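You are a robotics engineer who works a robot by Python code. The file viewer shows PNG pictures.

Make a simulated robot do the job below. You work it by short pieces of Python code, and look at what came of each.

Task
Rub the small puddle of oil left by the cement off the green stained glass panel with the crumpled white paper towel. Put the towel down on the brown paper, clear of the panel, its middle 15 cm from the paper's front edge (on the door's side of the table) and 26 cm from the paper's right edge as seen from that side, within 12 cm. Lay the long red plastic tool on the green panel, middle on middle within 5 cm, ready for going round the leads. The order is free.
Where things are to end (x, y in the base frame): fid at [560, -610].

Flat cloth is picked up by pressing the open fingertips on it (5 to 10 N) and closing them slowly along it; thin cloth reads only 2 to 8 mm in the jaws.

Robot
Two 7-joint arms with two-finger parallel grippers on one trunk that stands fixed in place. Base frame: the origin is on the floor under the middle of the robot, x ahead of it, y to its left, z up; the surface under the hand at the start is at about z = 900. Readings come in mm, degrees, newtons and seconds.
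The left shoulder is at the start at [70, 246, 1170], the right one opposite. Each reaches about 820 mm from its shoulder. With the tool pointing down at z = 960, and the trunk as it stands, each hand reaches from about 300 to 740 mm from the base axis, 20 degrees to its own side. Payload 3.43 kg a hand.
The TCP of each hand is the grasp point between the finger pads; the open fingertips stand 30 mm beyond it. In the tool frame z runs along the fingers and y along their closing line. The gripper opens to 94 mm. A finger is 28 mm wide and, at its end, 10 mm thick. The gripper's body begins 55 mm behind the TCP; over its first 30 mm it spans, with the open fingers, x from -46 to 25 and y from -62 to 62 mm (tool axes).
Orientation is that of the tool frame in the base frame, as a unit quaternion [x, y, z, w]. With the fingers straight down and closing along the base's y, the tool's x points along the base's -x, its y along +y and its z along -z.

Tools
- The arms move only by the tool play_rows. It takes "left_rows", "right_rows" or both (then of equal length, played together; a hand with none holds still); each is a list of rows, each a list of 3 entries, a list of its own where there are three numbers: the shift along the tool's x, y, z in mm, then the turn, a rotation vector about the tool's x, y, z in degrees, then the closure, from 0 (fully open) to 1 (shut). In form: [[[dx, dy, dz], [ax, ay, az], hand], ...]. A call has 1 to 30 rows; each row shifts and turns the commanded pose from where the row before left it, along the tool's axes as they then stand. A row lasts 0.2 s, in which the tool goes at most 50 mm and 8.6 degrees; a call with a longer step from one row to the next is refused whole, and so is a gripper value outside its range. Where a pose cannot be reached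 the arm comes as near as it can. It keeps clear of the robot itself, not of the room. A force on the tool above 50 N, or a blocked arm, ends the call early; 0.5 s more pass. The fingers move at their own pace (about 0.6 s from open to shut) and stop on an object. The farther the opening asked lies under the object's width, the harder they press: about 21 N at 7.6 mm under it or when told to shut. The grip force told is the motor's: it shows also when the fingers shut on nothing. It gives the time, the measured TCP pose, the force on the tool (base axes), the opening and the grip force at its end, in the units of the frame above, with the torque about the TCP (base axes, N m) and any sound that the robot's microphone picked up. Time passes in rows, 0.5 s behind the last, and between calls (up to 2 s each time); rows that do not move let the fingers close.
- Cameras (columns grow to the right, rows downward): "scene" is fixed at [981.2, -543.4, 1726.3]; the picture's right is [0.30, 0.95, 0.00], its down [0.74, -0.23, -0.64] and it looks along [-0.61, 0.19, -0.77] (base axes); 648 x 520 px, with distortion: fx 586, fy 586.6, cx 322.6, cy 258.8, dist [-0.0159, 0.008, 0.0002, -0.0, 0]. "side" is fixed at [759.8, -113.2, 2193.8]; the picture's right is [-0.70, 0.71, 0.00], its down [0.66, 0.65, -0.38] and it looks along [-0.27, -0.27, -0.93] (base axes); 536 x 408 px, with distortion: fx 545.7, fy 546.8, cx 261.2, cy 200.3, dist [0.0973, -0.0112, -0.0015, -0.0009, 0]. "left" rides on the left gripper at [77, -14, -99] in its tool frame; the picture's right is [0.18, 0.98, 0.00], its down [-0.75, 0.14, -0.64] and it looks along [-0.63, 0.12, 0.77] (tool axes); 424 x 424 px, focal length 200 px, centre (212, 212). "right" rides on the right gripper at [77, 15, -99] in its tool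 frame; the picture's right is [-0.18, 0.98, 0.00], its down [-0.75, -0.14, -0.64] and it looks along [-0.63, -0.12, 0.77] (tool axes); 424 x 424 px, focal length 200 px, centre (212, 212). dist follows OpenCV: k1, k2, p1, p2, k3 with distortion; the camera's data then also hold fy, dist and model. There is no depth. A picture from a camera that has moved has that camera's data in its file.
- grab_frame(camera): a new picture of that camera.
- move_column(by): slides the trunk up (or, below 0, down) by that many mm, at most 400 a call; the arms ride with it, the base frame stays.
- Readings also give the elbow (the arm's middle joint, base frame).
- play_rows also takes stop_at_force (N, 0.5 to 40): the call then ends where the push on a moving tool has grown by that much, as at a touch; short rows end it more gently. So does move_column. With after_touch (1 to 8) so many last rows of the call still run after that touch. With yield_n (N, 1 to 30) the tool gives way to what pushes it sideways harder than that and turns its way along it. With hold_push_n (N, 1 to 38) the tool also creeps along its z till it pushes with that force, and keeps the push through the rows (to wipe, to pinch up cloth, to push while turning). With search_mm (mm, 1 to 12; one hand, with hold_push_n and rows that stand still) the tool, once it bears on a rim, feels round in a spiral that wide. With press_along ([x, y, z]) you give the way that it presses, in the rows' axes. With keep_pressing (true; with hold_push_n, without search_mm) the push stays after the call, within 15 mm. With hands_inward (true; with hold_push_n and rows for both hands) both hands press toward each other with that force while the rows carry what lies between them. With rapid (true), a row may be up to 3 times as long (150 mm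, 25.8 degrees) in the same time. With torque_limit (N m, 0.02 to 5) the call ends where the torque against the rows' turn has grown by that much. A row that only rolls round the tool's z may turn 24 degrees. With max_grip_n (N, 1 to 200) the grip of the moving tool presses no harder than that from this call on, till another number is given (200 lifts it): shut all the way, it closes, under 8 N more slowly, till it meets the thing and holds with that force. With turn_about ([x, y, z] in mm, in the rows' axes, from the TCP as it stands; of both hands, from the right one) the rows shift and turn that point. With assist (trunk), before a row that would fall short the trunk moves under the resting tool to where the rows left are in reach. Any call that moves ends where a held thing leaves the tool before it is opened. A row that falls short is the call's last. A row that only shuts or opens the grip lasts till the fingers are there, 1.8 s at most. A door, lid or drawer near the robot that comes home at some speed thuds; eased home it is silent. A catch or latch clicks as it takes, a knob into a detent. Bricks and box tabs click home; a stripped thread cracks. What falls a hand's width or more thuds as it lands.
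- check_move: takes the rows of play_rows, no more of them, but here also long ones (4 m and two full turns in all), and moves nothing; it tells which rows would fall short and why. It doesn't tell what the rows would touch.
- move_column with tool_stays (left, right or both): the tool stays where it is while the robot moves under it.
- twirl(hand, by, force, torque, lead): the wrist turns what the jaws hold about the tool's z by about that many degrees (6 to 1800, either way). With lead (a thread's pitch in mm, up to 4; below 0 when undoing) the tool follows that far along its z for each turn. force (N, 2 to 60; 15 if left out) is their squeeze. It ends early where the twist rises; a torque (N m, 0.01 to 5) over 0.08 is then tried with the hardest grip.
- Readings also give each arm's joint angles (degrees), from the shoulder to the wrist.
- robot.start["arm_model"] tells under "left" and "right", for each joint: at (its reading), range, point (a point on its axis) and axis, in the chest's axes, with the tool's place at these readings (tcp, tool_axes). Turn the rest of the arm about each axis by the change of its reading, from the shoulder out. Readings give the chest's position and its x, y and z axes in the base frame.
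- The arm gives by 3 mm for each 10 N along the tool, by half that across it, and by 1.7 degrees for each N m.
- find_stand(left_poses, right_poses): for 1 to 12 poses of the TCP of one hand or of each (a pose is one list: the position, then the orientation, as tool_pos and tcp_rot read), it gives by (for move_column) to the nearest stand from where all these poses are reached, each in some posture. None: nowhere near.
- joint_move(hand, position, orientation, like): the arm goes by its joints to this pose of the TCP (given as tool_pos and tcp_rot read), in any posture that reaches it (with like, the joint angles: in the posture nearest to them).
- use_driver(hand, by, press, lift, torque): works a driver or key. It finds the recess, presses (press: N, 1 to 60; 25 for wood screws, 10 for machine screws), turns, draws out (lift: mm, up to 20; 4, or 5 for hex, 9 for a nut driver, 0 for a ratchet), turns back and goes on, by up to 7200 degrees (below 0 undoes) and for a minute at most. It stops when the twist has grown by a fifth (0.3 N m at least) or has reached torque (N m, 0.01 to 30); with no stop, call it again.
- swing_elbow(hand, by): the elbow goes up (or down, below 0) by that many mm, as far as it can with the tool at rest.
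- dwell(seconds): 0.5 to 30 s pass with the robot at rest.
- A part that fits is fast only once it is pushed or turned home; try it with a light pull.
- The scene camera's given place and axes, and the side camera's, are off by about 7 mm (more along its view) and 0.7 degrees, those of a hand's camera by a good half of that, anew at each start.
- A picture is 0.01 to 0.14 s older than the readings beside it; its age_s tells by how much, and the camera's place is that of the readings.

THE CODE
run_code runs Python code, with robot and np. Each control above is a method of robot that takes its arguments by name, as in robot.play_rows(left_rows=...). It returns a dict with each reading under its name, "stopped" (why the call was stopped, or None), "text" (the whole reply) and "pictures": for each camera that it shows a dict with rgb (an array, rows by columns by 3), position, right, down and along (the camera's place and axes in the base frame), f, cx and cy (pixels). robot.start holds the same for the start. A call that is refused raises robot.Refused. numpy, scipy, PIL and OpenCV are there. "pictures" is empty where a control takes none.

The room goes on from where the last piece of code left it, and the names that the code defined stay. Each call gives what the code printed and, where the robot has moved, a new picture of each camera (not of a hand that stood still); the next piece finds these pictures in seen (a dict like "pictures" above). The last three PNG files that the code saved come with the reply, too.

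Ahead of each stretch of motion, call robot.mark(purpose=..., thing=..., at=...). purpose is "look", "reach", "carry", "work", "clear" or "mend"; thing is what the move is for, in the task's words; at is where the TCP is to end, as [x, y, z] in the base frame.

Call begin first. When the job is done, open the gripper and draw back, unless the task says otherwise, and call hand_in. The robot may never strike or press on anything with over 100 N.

Request:
begin()

```text
The code runs in /workdir/runs/start0.
t: 0.0
left_tool_pos: [508.0, -43.7, 1202.4]
left_tcp_rot: [-0.001, 1.0, 0.0, -0.001]
left_ft_force: [-0.4, -0.6, 0.7]
left_wrist_torque: [-0.01, -0.02, 0.04]
left_opening: 93.8
left_finger_force: 0.1
left_joint angles: [140.2, -6.5, 50.6, 60.5, 7.7, -106.5, 80.3]
left_elbow: [266.8, 189.8, 1377.9]
right_tool_pos: [370.0, -452.2, 1235.6]
right_tcp_rot: [-0.001, 1.0, 0.0, 0.0]
right_ft_force: [0.0, 0.8, -0.1]
right_wrist_torque: [0.0, 0.01, 0.01]
right_opening: 93.9
right_finger_force: 0.0
right_joint angles: [169.6, -12.4, -47.0, 101.2, 45.7, -97.1, -19.3]
right_elbow: [141.9, -204.7, 1448.2]
trunk travel left (down, up): [-750.0, 90.0]
chest position: [0.9, -0.1, 1169.5]
chest axes: [[1.0, 0.0002, -0.0001], [-0.0002, 1.0, 0.0001], [0.0001, -0.0001, 1.0]]
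at 0 s; pictures: scene, right, left, side
```

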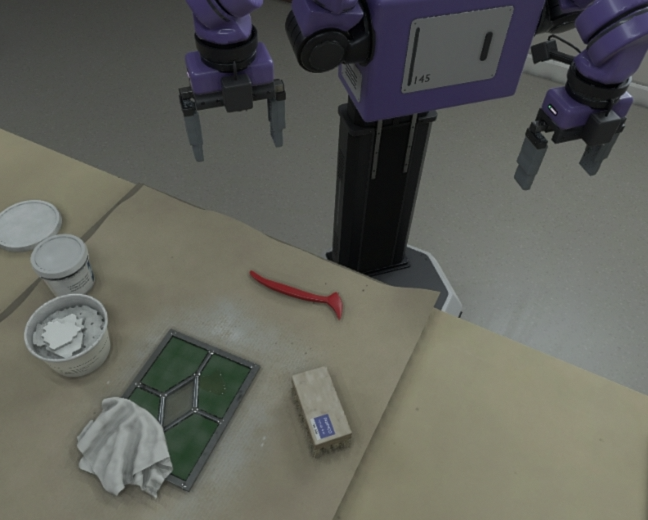

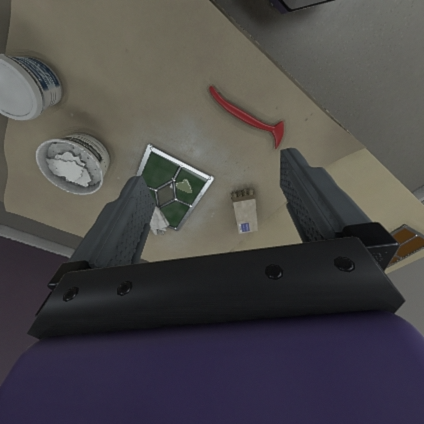

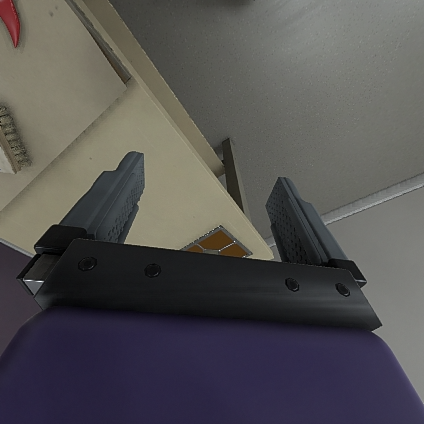

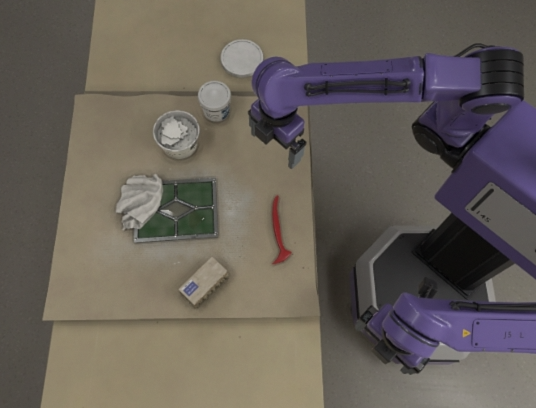

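```python
from PIL import Image
import cv2
print(robot.start.keys())
P=robot.start['pictures']
for k,v in P.items():
    print(k,{a:(b if a!='rgb' else b.shape) for a,b in v.items()})
def crop(p,box,s,name):
    im=Image.fromarray(p['rgb']).crop(box)
    im=im.resize((im.width*s,im.height*s),Image.BICUBIC); im.save(name)
crop(P['scene'],(50,300,290,520),5,'a.png')
crop(P['side'],(100,150,310,320),5,'b.png')
crop(P['right'],(110,70,300,250),6,'c.png')
print(robot.start['arm_model'])
```

```text
dict_keys(['stopped', 'text', 't', 'left_tool_pos', 'left_tcp_rot', 'left_ft_force', 'left_wrist_torque', 'left_opening', 'left_finger_force', 'left_joint angles', 'left_elbow', 'right_tool_pos', 'right_tcp_rot', 'right_ft_force', 'right_wrist_torque', 'right_opening', 'right_finger_force', 'right_joint angles', 'right_elbow', 'trunk travel left (down, up)', 'chest position', 'chest axes', 'pictures', 'arm_model'])
scene {'position': array([ 981.2, -543.4, 1726.3]), 'right': array([0.2989, 0.9543, 0.    ]), 'down': array([ 0.7361, -0.2305, -0.6364]), 'along': array([-0.6073,  0.1902, -0.7714]), 'f': 586.0, 'cx': 322.6, 'cy': 258.8, 'fy': 586.6, 'dist': array([-0.0159,  0.008 ,  0.0002, -0.    ,  0.    ]), 'model': 'radial', 'age_s': 0.104, 'rgb': (520, 648, 3)}
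right {'position': array([ 292. , -438.2, 1334.4]), 'right': array([ 1.835e-01,  9.830e-01, -8.000e-04]), 'down': array([ 0.7538, -0.1402,  0.6421]), 'along': array([ 0.6311, -0.1185, -0.7667]), 'f': 199.7, 'cx': 212.0, 'cy': 212.0, 'age_s': 0.107, 'rgb': (424, 424, 3)}
left {'position': array([ 430.6,  -58.2, 1300.1]), 'right': array([-1.868e-01,  9.824e-01, -1.000e-04]), 'down': array([0.753 , 0.1432, 0.6422]), 'along': array([ 0.6308,  0.1199, -0.7665]), 'f': 199.7, 'cx': 212.0, 'cy': 212.0, 'age_s': 0.104, 'rgb': (424, 424, 3)}
side {'position': array([ 759.8, -113.2, 2193.8]), 'right': array([-0.7021,  0.7121,  0.    ]), 'down': array([ 0.6589,  0.6496, -0.3793]), 'along': array([-0.2701, -0.2663, -0.9253]), 'f': 545.7, 'cx': 261.2, 'cy': 200.3, 'fy': 546.8, 'dist': array([ 0.0973, -0.0112, -0.0015, -0.0009,  0.    ]), 'model': 'radial', 'age_s': 0.098, 'rgb': (408, 536, 3)}
{'left': {'at': [140.24, -6.47, 50.59, 60.52, 7.74, -106.52, 80.28], 'range': [[-66.0, 170.0], [-23.0, 147.0], [-147.0, 147.0], [2.0, 144.0], [-164.0, 164.0], [-164.0, 164.0], [-172.0, 172.0]], 'point': [[69.9, 177.2, 0.1], [69.9, 246.4, 0.0], [125.0, 236.7, 66.4], [266.7, 191.1, 207.2], [350.5, 121.9, 230.0], [507.2, -42.7, 221.9], [507.3, -42.8, 166.9]], 'axis': [[0.0, -1.0, 0.0001], [-0.7688, 0.0001, 0.6395], [-0.6354, 0.1126, -0.7639], [0.6398, 0.6308, -0.4391], [-0.6891, 0.7238, 0.0357], [-0.8539, -0.1466, 0.4993], [-0.0011, 0.0007, 1.0]], 'slides': [False, False, False, False, False, False, False], 'tcp': [507.4, -42.9, 31.9], 'tool_axes': [[-1.0, -0.0009, -0.0011], [-0.0008, 1.0, -0.0007], [0.0011, -0.0007, -1.0]]}, 'right': {'at': [169.6, -12.35, -47.04, 101.23, 45.7, -97.13, -19.29], 'range': [[-66.0, 170.0], [-23.0, 147.0], [-147.0, 147.0], [2.0, 144.0], [-164.0, 164.0], [-164.0, 164.0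], [-172.0, 172.0]], 'point': [[69.9, -176.9, 0.1], [69.9, -246.1, 0.1], [85.2, -227.5, 83.6], [141.6, -205.3, 279.2], [220.4, -282.8, 290.6], [368.5, -451.7, 255.0], [368.4, -451.8, 200.0]], 'axis': [[0.0, -1.0, 0.0001], [0.9836, 0.0, -0.1804], [0.1762, 0.2141, 0.9608], [0.6935, 0.6656, -0.2755], [0.6509, -0.7429, -0.1565], [-0.2853, -0.818, -0.4995], [0.0, -0.0008, -1.0]], 'slides': [False, False, False, False, False, False, False], 'tcp': [368.4, -451.9, 65.0], 'tool_axes': [[-1.0, -0.001, 0.0], [-0.001, 1.0, -0.0008], [0.0, -0.0008, -1.0]]}}
at 0 s; pictures: a.png, b.png, c.png
```

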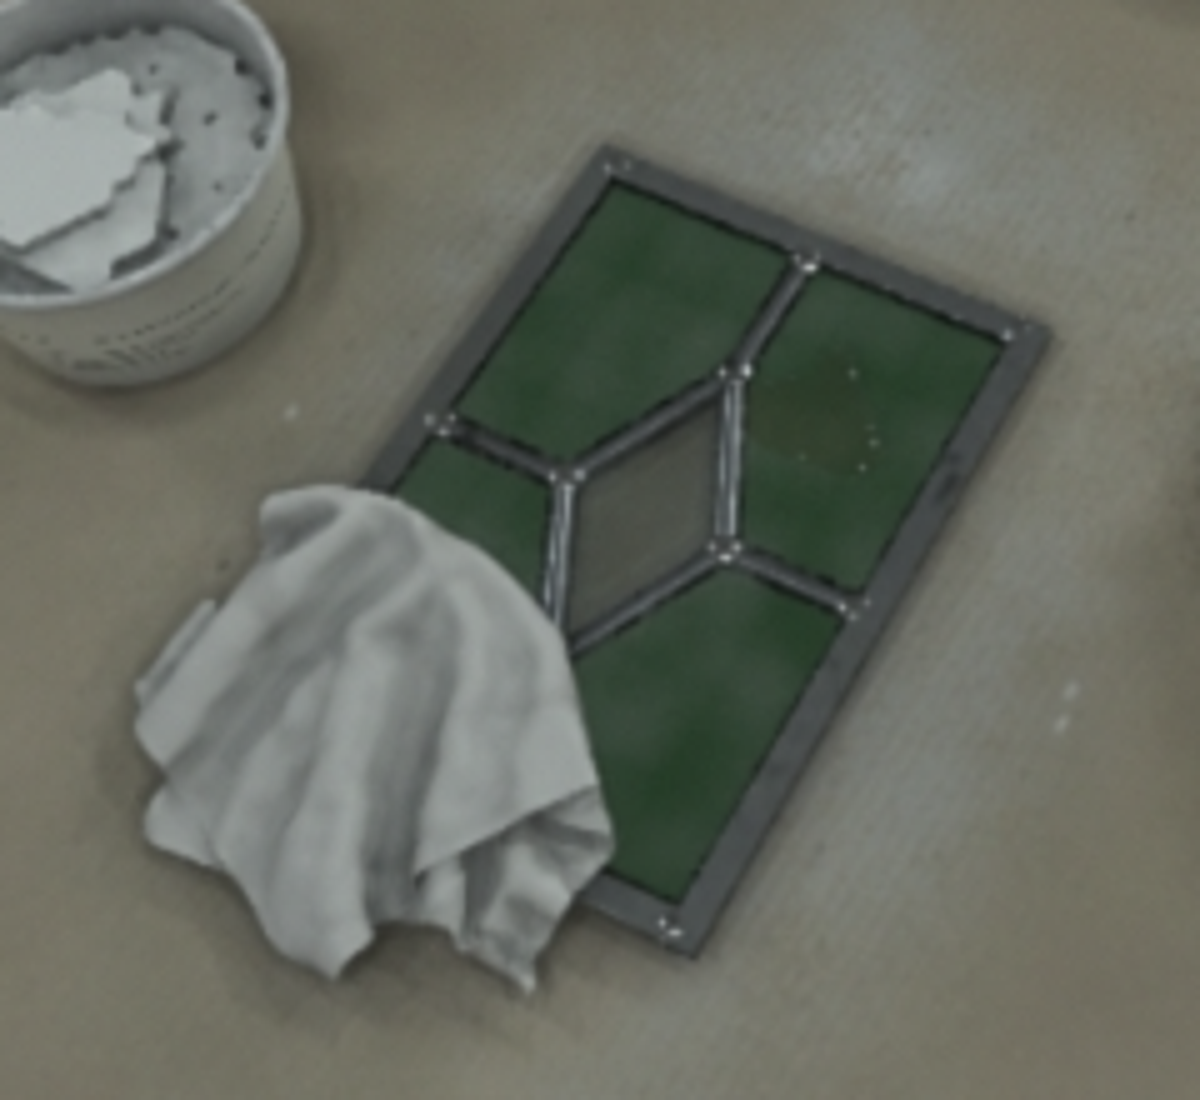

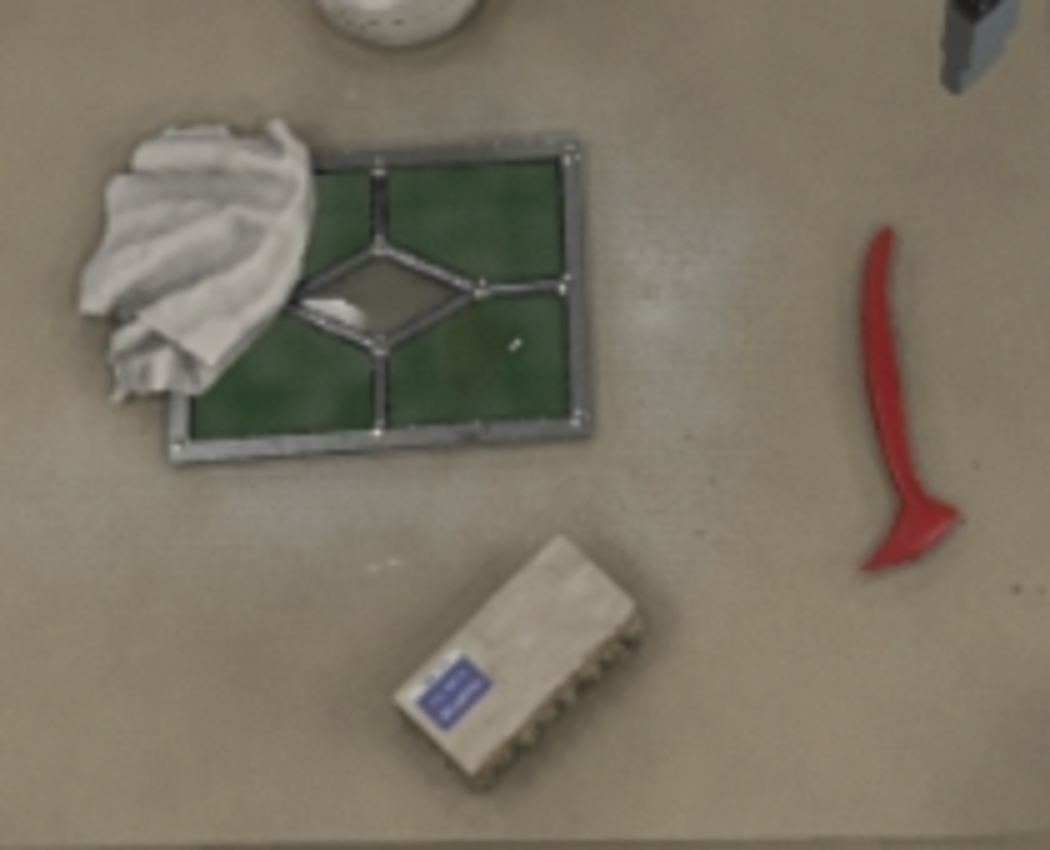

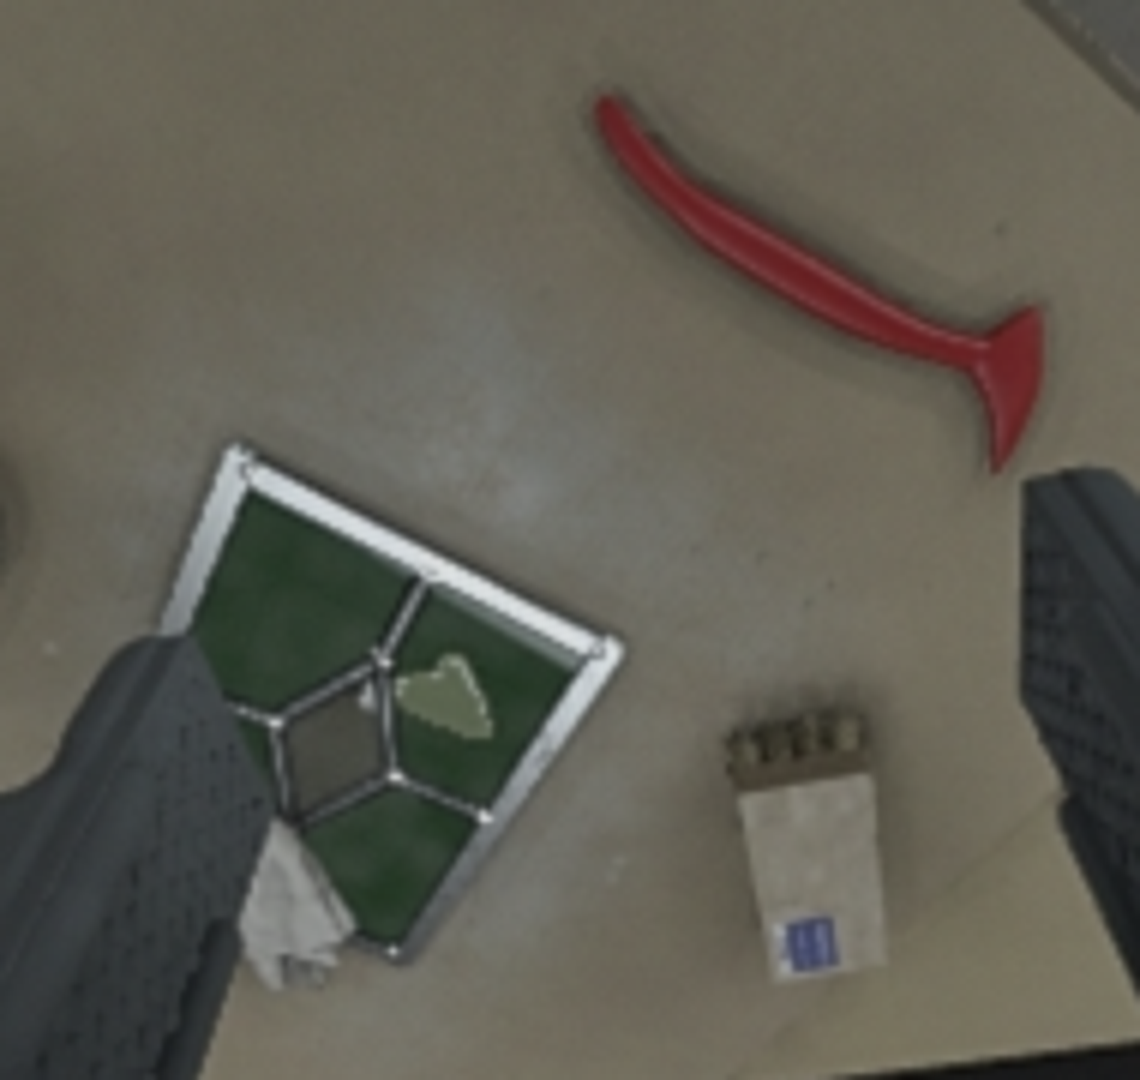

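```python
def ray(p,uv):
    u,v=uv
    K=np.array([[p['f'],0,p['cx']],[0,p.get('fy',p['f']),p['cy']],[0,0,1.]])
    d=np.array(p.get('dist',np.zeros(5)),float)
    x,y=cv2.undistortPoints(np.array([[[u,v]]],float),K,d)[0,0]
    r=p['right']*x+p['down']*y+p['along']
    return np.array(p['position'],float),r/np.linalg.norm(r)
def onz(p,uv,z):
    o,r=ray(p,uv); return o+r*(z-o[2])/r[2]
def proj(p,X):
    X=np.atleast_2d(np.array(X,float))-p['position']
    c=np.stack([X@p['right'],X@p['down'],X@p['along']],1)
    K=np.array([[p['f'],0,p['cx']],[0,p.get('fy',p['f']),p['cy']],[0,0,1.]])
    d=np.array(p.get('dist',np.zeros(5)),float)
    return cv2.projectPoints(c,np.zeros(3),np.zeros(3),K,d)[0][:,0]
def tri(obs):
    A=np.zeros((3,3));b=np.zeros(3);R=[]
    for p,uv in obs:
        o,r=ray(p,uv);M=np.eye(3)-np.outer(r,r);A+=M;b+=M@o;R.append((o,M))
    X=np.linalg.solve(A,b)
    return X,[round(float(np.linalg.norm(M@(X-o))),1) for o,M in R]
np.set_printoptions(precision=1,suppress=True)
sc=lambda x,y:(50+x/5-.5,300+y/5-.5)
sd=lambda x,y:(100+x/5-.5,150+y/5-.5)
rt=lambda x,y:(110+x/6-.5,70+y/6-.5)
S,D,Rr=P['scene'],P['side'],P['right']
pts={'cornerA':(sc(612,165),sd(571,153),rt(242,462)),
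'cornerB':(sc(1015,332),sd(579,419),rt(602,648)),
'cornerC':(sc(668,927),sd(178,447),rt(393,951)),
'midAB':(sc(805,264),sd(564,286),rt(426,577)),
'dia_near':(sc(735,371),sd(481,289),rt(381,658)),
'dia_l':(sc(724,549),sd(379,346),rt(395,776)),
'dia_r':(sc(566,476),sd(379,246),rt(277,722)),
'midBC':(sc(849,606),sd(378,432),rt(485,817)),
'fidtip':((251,271.5),sd(886,229),rt(603,98)),
'fidpt':((340.5,319),sd(864,571),rt(997,470)),
'fidheel':((338,292.5),sd(958,514),rt(1037,308)),
}
for k,(a,b,c) in pts.items():
    print(k,tri([(S,a),(D,b),(Rr,c)]), tri([(S,a),(Rr,c)])[0],tri([(S,a),(D,b)])[0],tri([(D,b),(Rr,c)])[0])
    print('    ',onz(S,a,905),onz(D,b,905),onz(Rr,c,905))
for n,uv in dict(a=(75,95),b=(43,320),c=(319,317),d=(309,97)).items(): print(n,onz(D,uv,900))
def ortho(p,x0,x1,y0,y1,z,s=1.0):
    # up = +x, left = +y
    xs=np.arange(x1,x0,-1/s); ys=np.arange(y1,y0,-1/s)
    X,Y=np.meshgrid(xs,ys,indexing='ij')
    W=np.stack([X.ravel(),Y.ravel(),np.full(X.size,z)],1)
    uv=proj(p,W).reshape(X.shape+(2,)).astype(np.float32)
    im=cv2.remap(p['rgb'],uv[...,0],uv[...,1],cv2.INTER_CUBIC)
    return im
def grid(im,x0,x1,y0,y1,s,step=100):
    im=im.copy()
    for x in range(int(np.ceil(x0/step))*step,x1,step):
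        r=int((x1-x)*s); cv2.line(im,(0,r),(im.shape[1],r),(255,255,0),1); cv2.putText(im,str(x),(2,r-2),0,0.45,(255,255,0),1)
    for y in range(int(np.ceil(y0/step))*step,y1,step):
        c=int((y1-y)*s); cv2.line(im,(c,0),(c,im.shape[0]),(0,255,255),1); cv2.putText(im,str(y),(c+2,12),0,0.45,(0,255,255),1)
    return im
B=(0,1100,-1200,-50)
for n,p in (('a',S),('b',D)):
    Image.fromarray(grid(ortho(p,*B,900,1),*B,1)).save(n+'.png')
```

```text
cornerA (array([ 429.6, -609.9,  919.3]), [15.1, 5.2, 10.4]) [ 427.8 -611.1  921.8] [ 426.9 -615.7  917.3] [ 432.6 -604.   915. ]
     [ 410.5 -624.9  905. ] [ 429.8 -611.2  905. ] [ 435.6 -604.6  905. ]
cornerB (array([ 526.1, -499.6,  922.2]), [14.1, 4.0, 12.0]) [ 523.7 -500.1  924.2] [ 523.2 -506.7  915.4] [ 528.8 -492.8  921.3]
     [ 510.6 -512.1  905. ] [ 526.9 -503.2  905. ] [ 536.1 -489.5  905. ]
cornerC (array([ 674. , -630.8,  918.5]), [13.9, 3.4, 10.8]) [ 672.6 -631.8  920. ] [ 670.1 -639.2  907.7] [ 676.2 -624.   917.8]
     [ 663.  -645.7  905. ] [ 675.2 -633.4  905. ] [ 686.8 -625.5  905. ]
midAB (array([ 483.6, -557.5,  921.7]), [14.0, 4.1, 10.5]) [ 482.  -558.5  923.9] [ 479.9 -564.1  915.4] [ 486.3 -551.   920.1]
     [ 466.4 -571.   905. ] [ 483.2 -560.2  905. ] [ 492.4 -551.2  905. ]
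dia_near (array([ 514.3, -585.3,  921.6]), [13.6, 3.4, 10.7]) [ 512.8 -586.   923.3] [ 510.8 -592.   916. ] [ 516.8 -579.   920.2]
     [ 497.9 -598.9  905. ] [ 513.8 -588.9  905. ] [ 524.1 -579.7  905. ]
dia_l (array([ 570.9, -598. ,  921.6]), [13.6, 2.6, 11.6]) [ 569.5 -598.5  922.9] [ 567.1 -605.6  914.6] [ 573.  -591.3  921.2]
     [ 556.3 -612.2  905. ] [ 570.5 -602.7  905. ] [ 582.8 -592.   905. ]
dia_r (array([ 535.1, -638.3,  922. ]), [14.7, 2.8, 12.2]) [ 533.9 -638.9  923.3] [ 531.1 -646.   916.6] [ 537.5 -631.2  920.9]
     [ 518.2 -654.4  905. ] [ 534.2 -643.   905. ] [ 546.1 -633.1  905. ]
midBC (array([ 599.8, -565.7,  921.6]), [14.5, 4.1, 11.5]) [ 597.5 -566.4  923.5] [ 596.7 -573.   914.7] [ 602.9 -559.2  919.8]
     [ 585.3 -579.8  905. ] [ 601.3 -569.2  905. ] [ 612.4 -558.6  905. ]
fidtip (array([ 346.4, -462.2,  924.5]), [12.5, 5.7, 10.1]) [ 343.8 -462.8  927.2] [ 346.2 -467.5  923.3] [ 348.5 -456.8  920.2]
     [ 324.4 -471.7  905. ] [ 345.9 -465.5  905. ] [ 348.  -452.8  905. ]
fidpt (array([ 482.1, -345.8,  922.7]), [10.1, 4.8, 9.0]) [ 479.3 -346.7  925. ] [ 481.1 -350.3  917.1] [ 484.2 -340.7  922.1]
     [ 468.2 -351.3  905. ] [ 483.2 -348.   905. ] [ 489.4 -332.3  905. ]
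fidheel (array([ 429.7, -333.4,  922.7]), [9.5, 4.9, 8.3]) [ 427.2 -334.4  925.3] [ 428.8 -337.5  917.6] [ 431.6 -328.5  922. ]
     [ 414.8 -338.   905. ] [ 430.1 -335.2  905. ] [ 434.4 -320.   905. ]
a [  518.6 -1066.1   900. ]
b [ 948.7 -634.7  900. ]
c [ 497.3 -181.5  900. ]
d [  70.1 -607.5  900. ]
at 0 s; pictures: a.png, b.png
```

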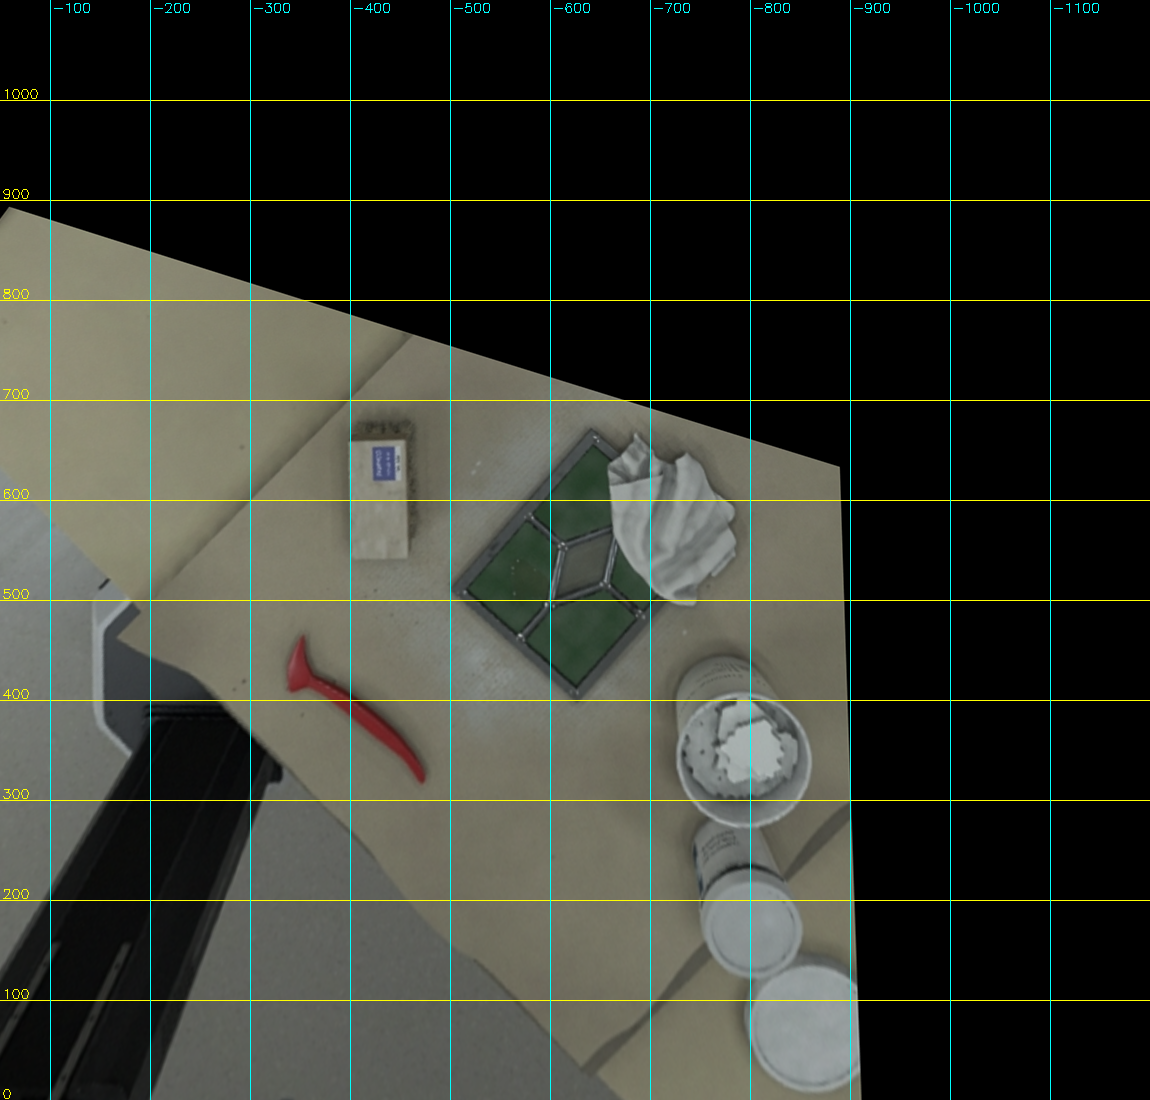

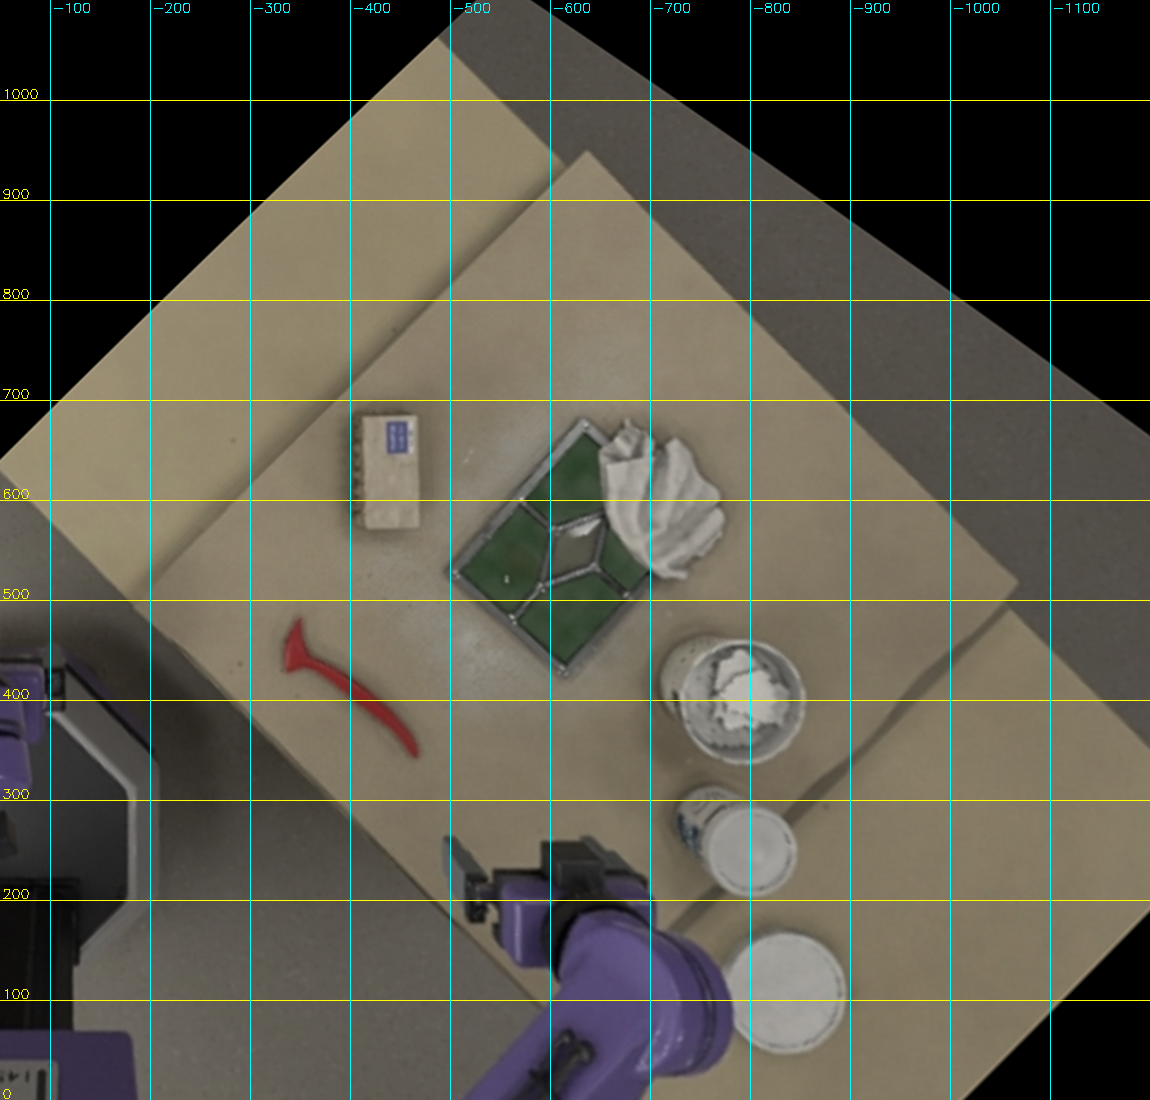

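```python
def bright(im,g=0.6):
    return (255*(im/255.)**g).astype(np.uint8)
for n,k,s in (('a','left',3),('b','right',3),('c','scene',2)):
    im=Image.fromarray(bright(P[k]['rgb'])); im.resize((im.width*s,im.height*s),Image.BICUBIC).save(n+'.png')
```

```text
at 0 s; pictures: a.png, b.png, c.png
```

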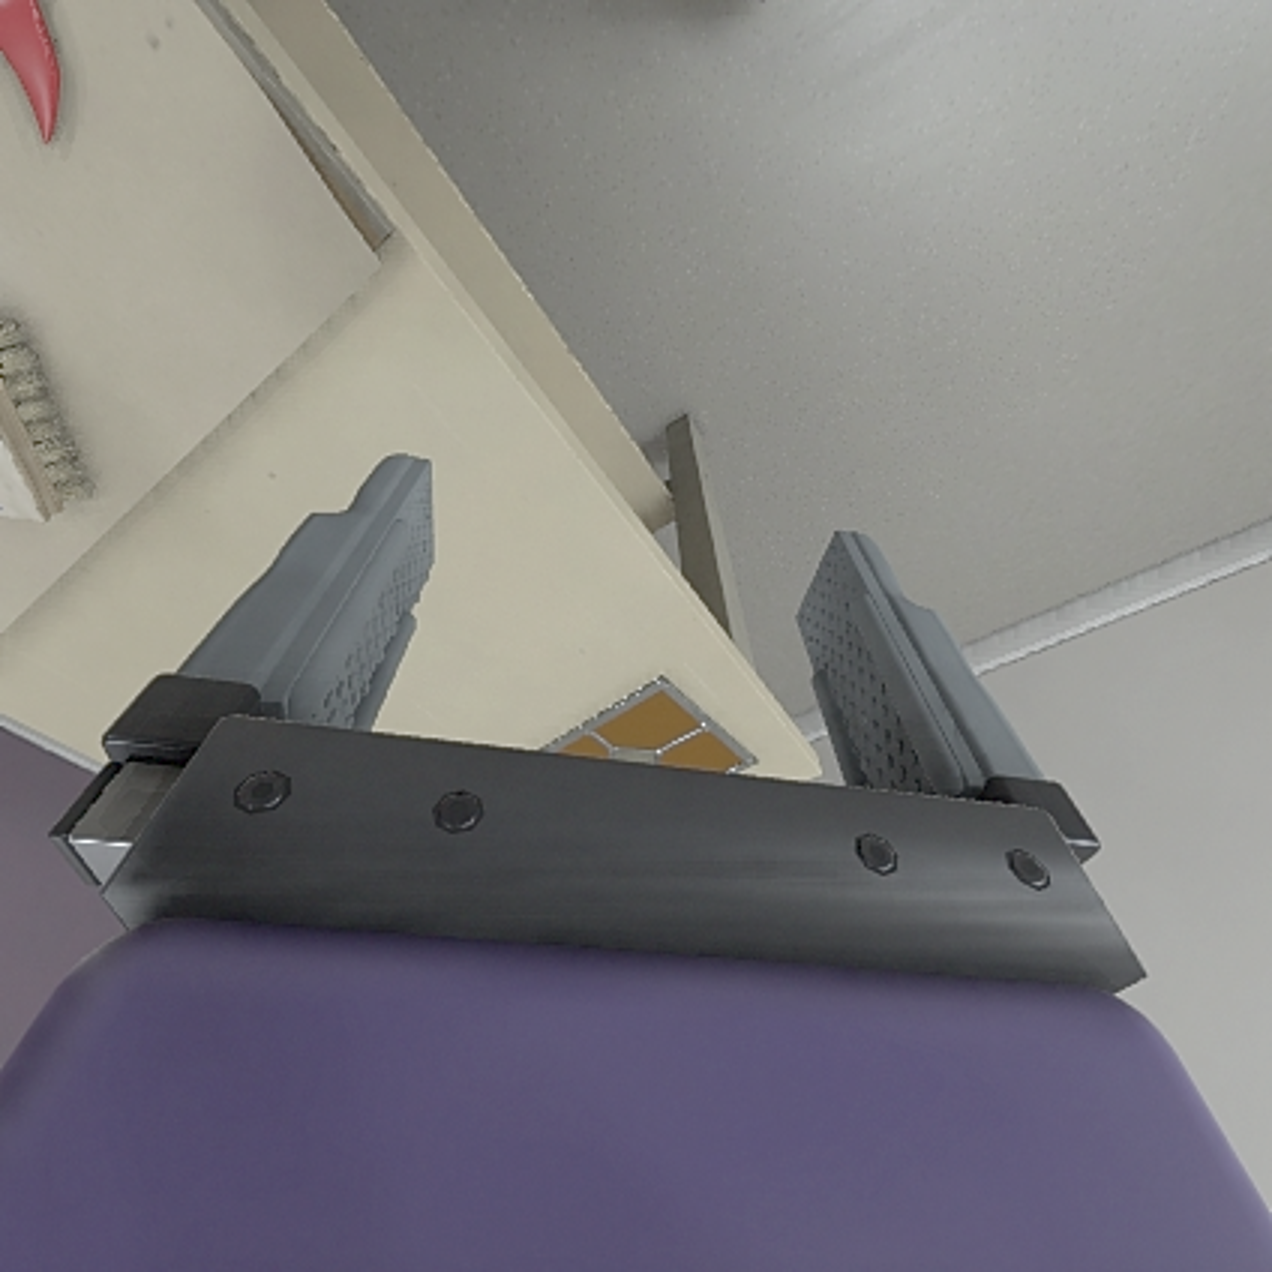

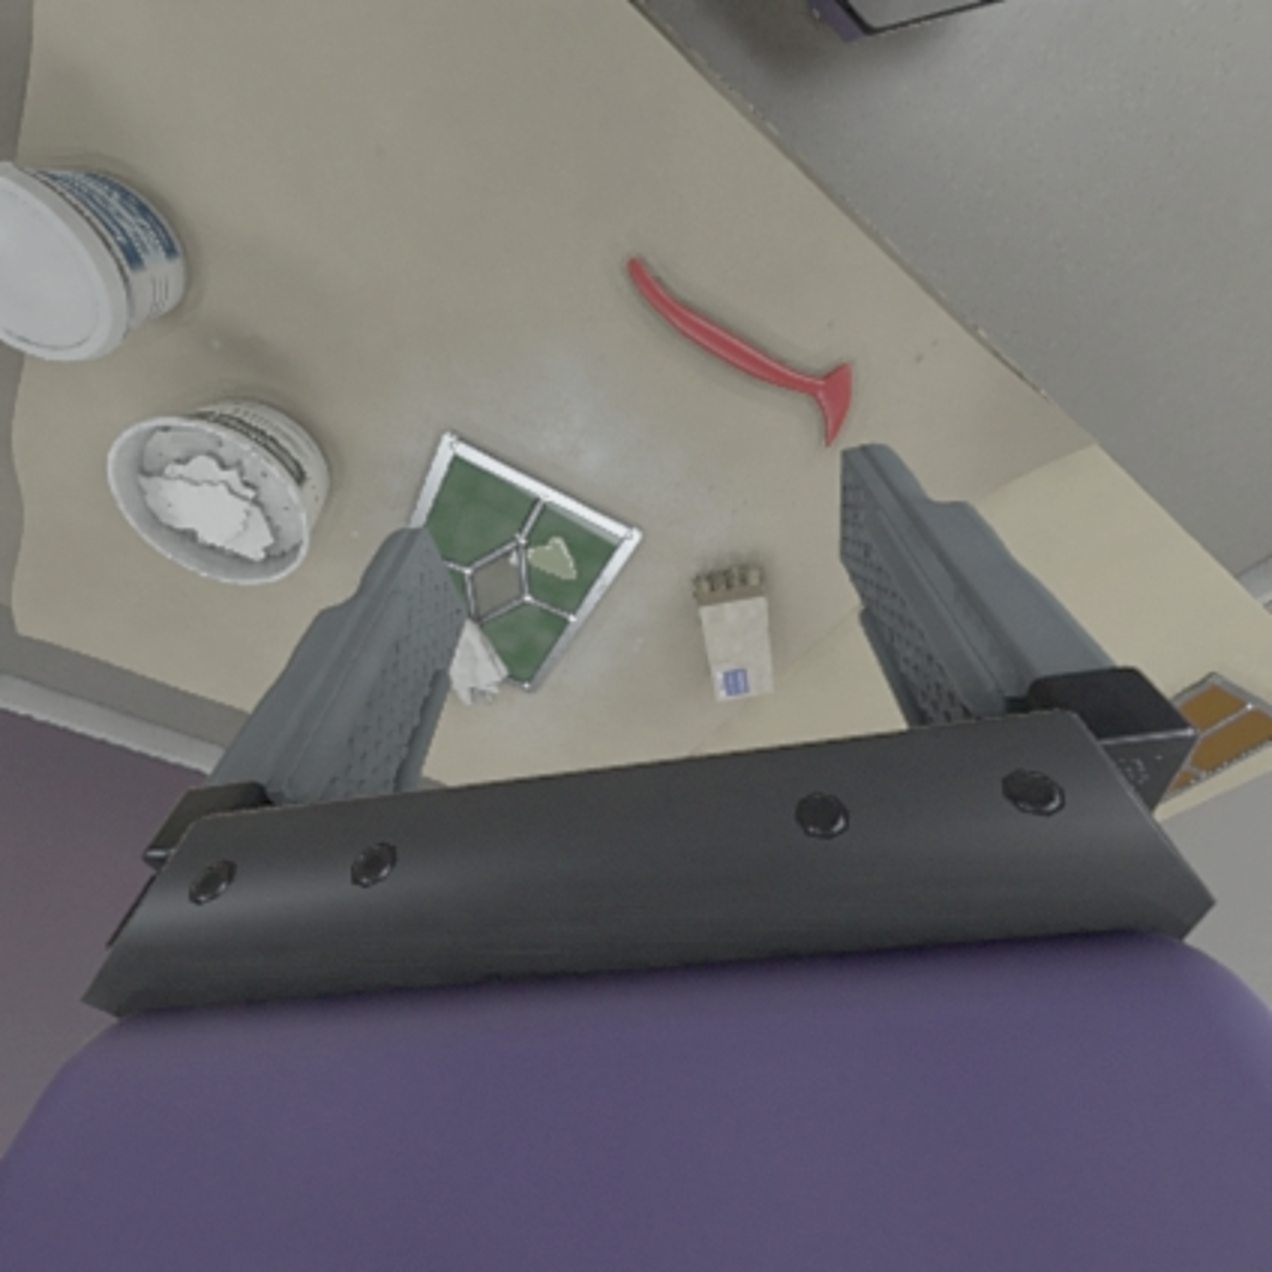

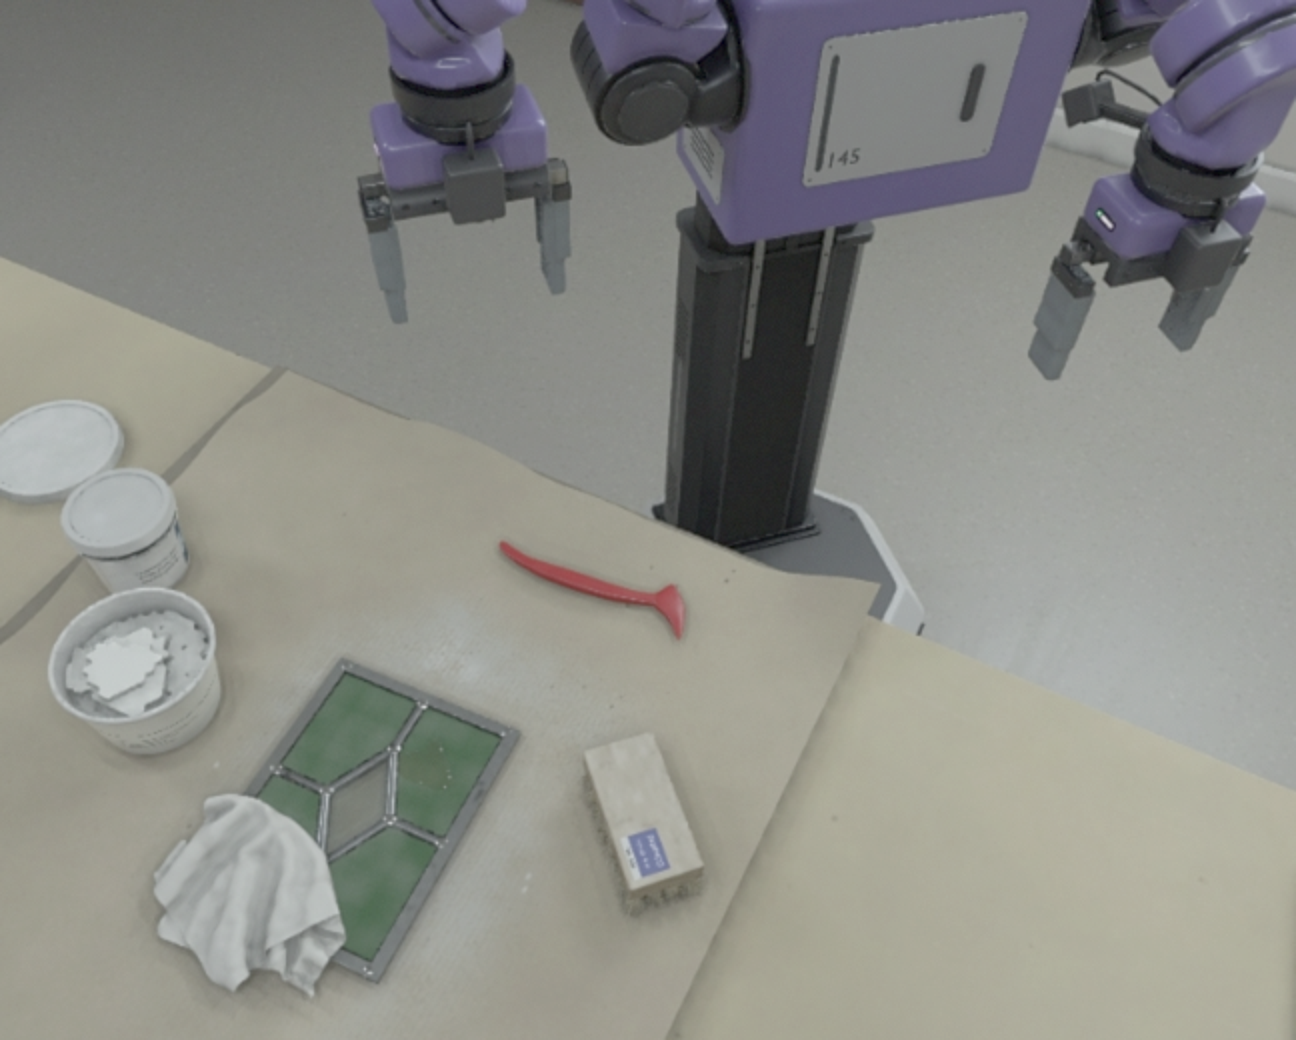

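```python
im=Image.fromarray(bright(S['rgb'])).crop((230,0,330,40)); im.resize((1200,480),Image.BICUBIC).save('a.png')
im=Image.fromarray(bright(S['rgb'])).crop((500,0,648,130)); im.resize((148*7,130*7),Image.BICUBIC).save('b.png')
L=P['left']
def tab(X): # table axes: u = away from robot, v = to the left
    return np.array([(X[0]-X[1])/2**.5,(X[0]+X[1])/2**.5])
for n,p,uv in (('brown',S,(275,0)),('brown',S,(290,3)),('skirt',S,(527,73)),('skirt',S,(647,108)),('Lskirt',L,(322,214)),('Lskirt',L,(423,172)),('Rskirt',Rr,(0,224)),('Rskirt',Rr,(74,249)),('corner',S,(0,0))):
    X=onz(p,uv,0); print(n,X,tab(X))
```

```text
brown [-2393.7   212.6     0. ] [-1842.9 -1542.3]
brown [-2330.9   289.1     0. ] [-1852.7 -1443.8]
skirt [-1253.2  1268.7     0. ] [-1783.3    10.9]
skirt [-814.2 1677.1    0. ] [-1761.6   610.1]
Lskirt [1346.4 1074.9    0. ] [ 192.  1712.1]
Lskirt [ 841.  1581.7    0. ] [-523.7 1713.1]
Rskirt [ 1175.6 -2585.8     0. ] [2659.7 -997.1]
Rskirt [ 1619.8 -2136.7     0. ] [2656.2 -365.5]
corner [-2902.5 -1377.1    -0. ] [-1078.6 -3026.1]
at 0 s; pictures: a.png, b.png
```

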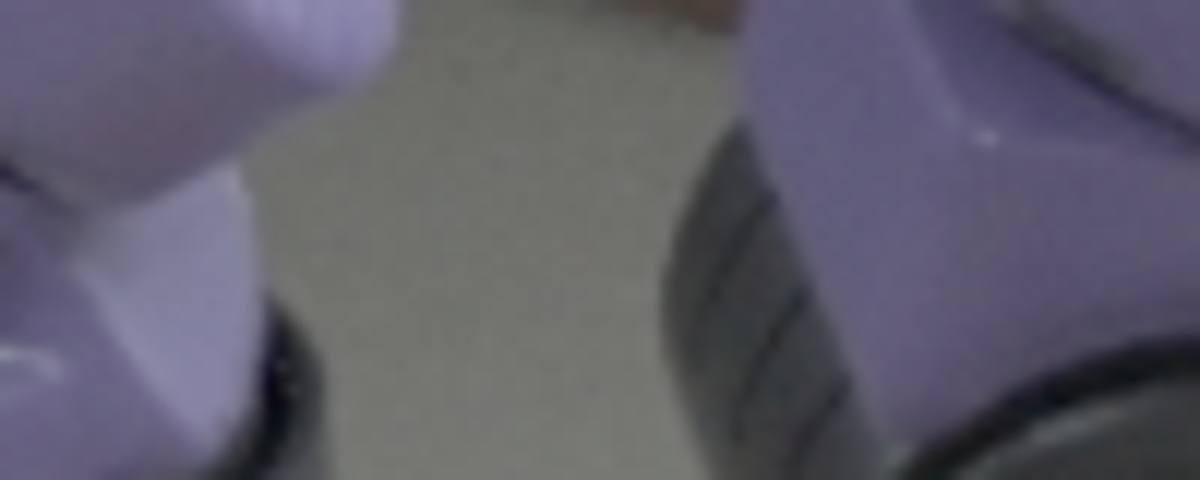

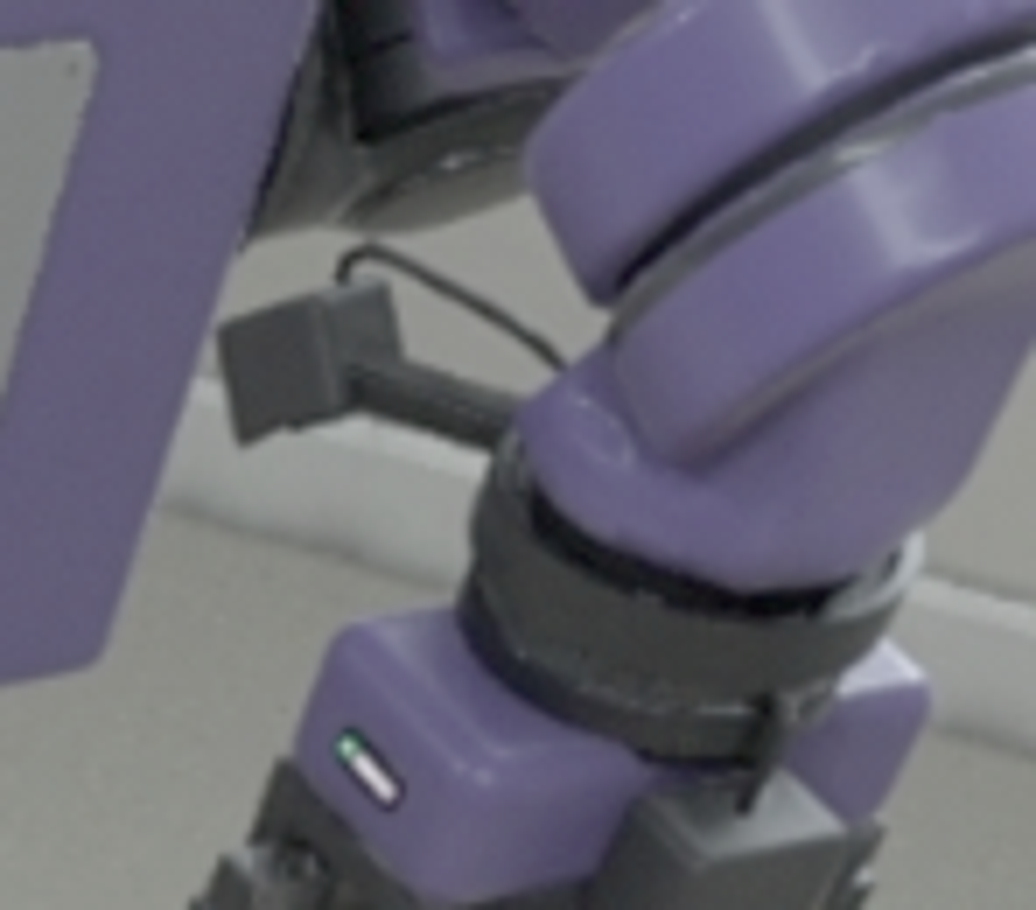

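```python
from scipy.spatial.transform import Rotation as Ro
def cropm(p,box,s,marks=(),g=0.7):
    im=Image.fromarray(bright(p['rgb'],g)).crop(box)
    im=np.array(im.resize((im.width*s,im.height*s),Image.BICUBIC))
    for u,v in marks:
        cv2.circle(im,(int(round((u+.5-box[0])*s)),int(round((v+.5-box[1])*s))),3,(255,0,0),-1)
    return im
def tips(r,h):
    p=np.array(r[h+'_tool_pos']);R=Ro.from_quat(r[h+'_tcp_rot']).as_matrix();o=r[h+'_opening']/2
    return np.array([p+R@np.array([x,sg*(o+d),30]) for sg in(-1,1) for x in(-14,14) for d in (0,10)])
T=np.vstack([tips(robot.start,'right'),tips(robot.start,'left')])
a=cropm(S,(170,110,300,175),9,proj(S,T)); b=cropm(S,(495,135,625,200),9,proj(S,T))
Image.fromarray(np.vstack([a,b])).save('a.png')
a=cropm(D,(240,110,320,180),8,proj(D,T)); b=cropm(D,(350,310,430,380),8,proj(D,T))
Image.fromarray(np.hstack([a,b])).save('b.png')
a=cropm(S,(70,390,180,505),6,g=1.2); b=cropm(D,(105,165,175,240),9,g=1.2)
c=np.zeros((690,a.shape[1]+b.shape[1],3),np.uint8); c[:a.shape[0],:a.shape[1]]=a; c[:b.shape[0],a.shape[1]:]=b
Image.fromarray(c).save('c.png')
```

```text
at 0 s; pictures: a.png, b.png, c.png
```

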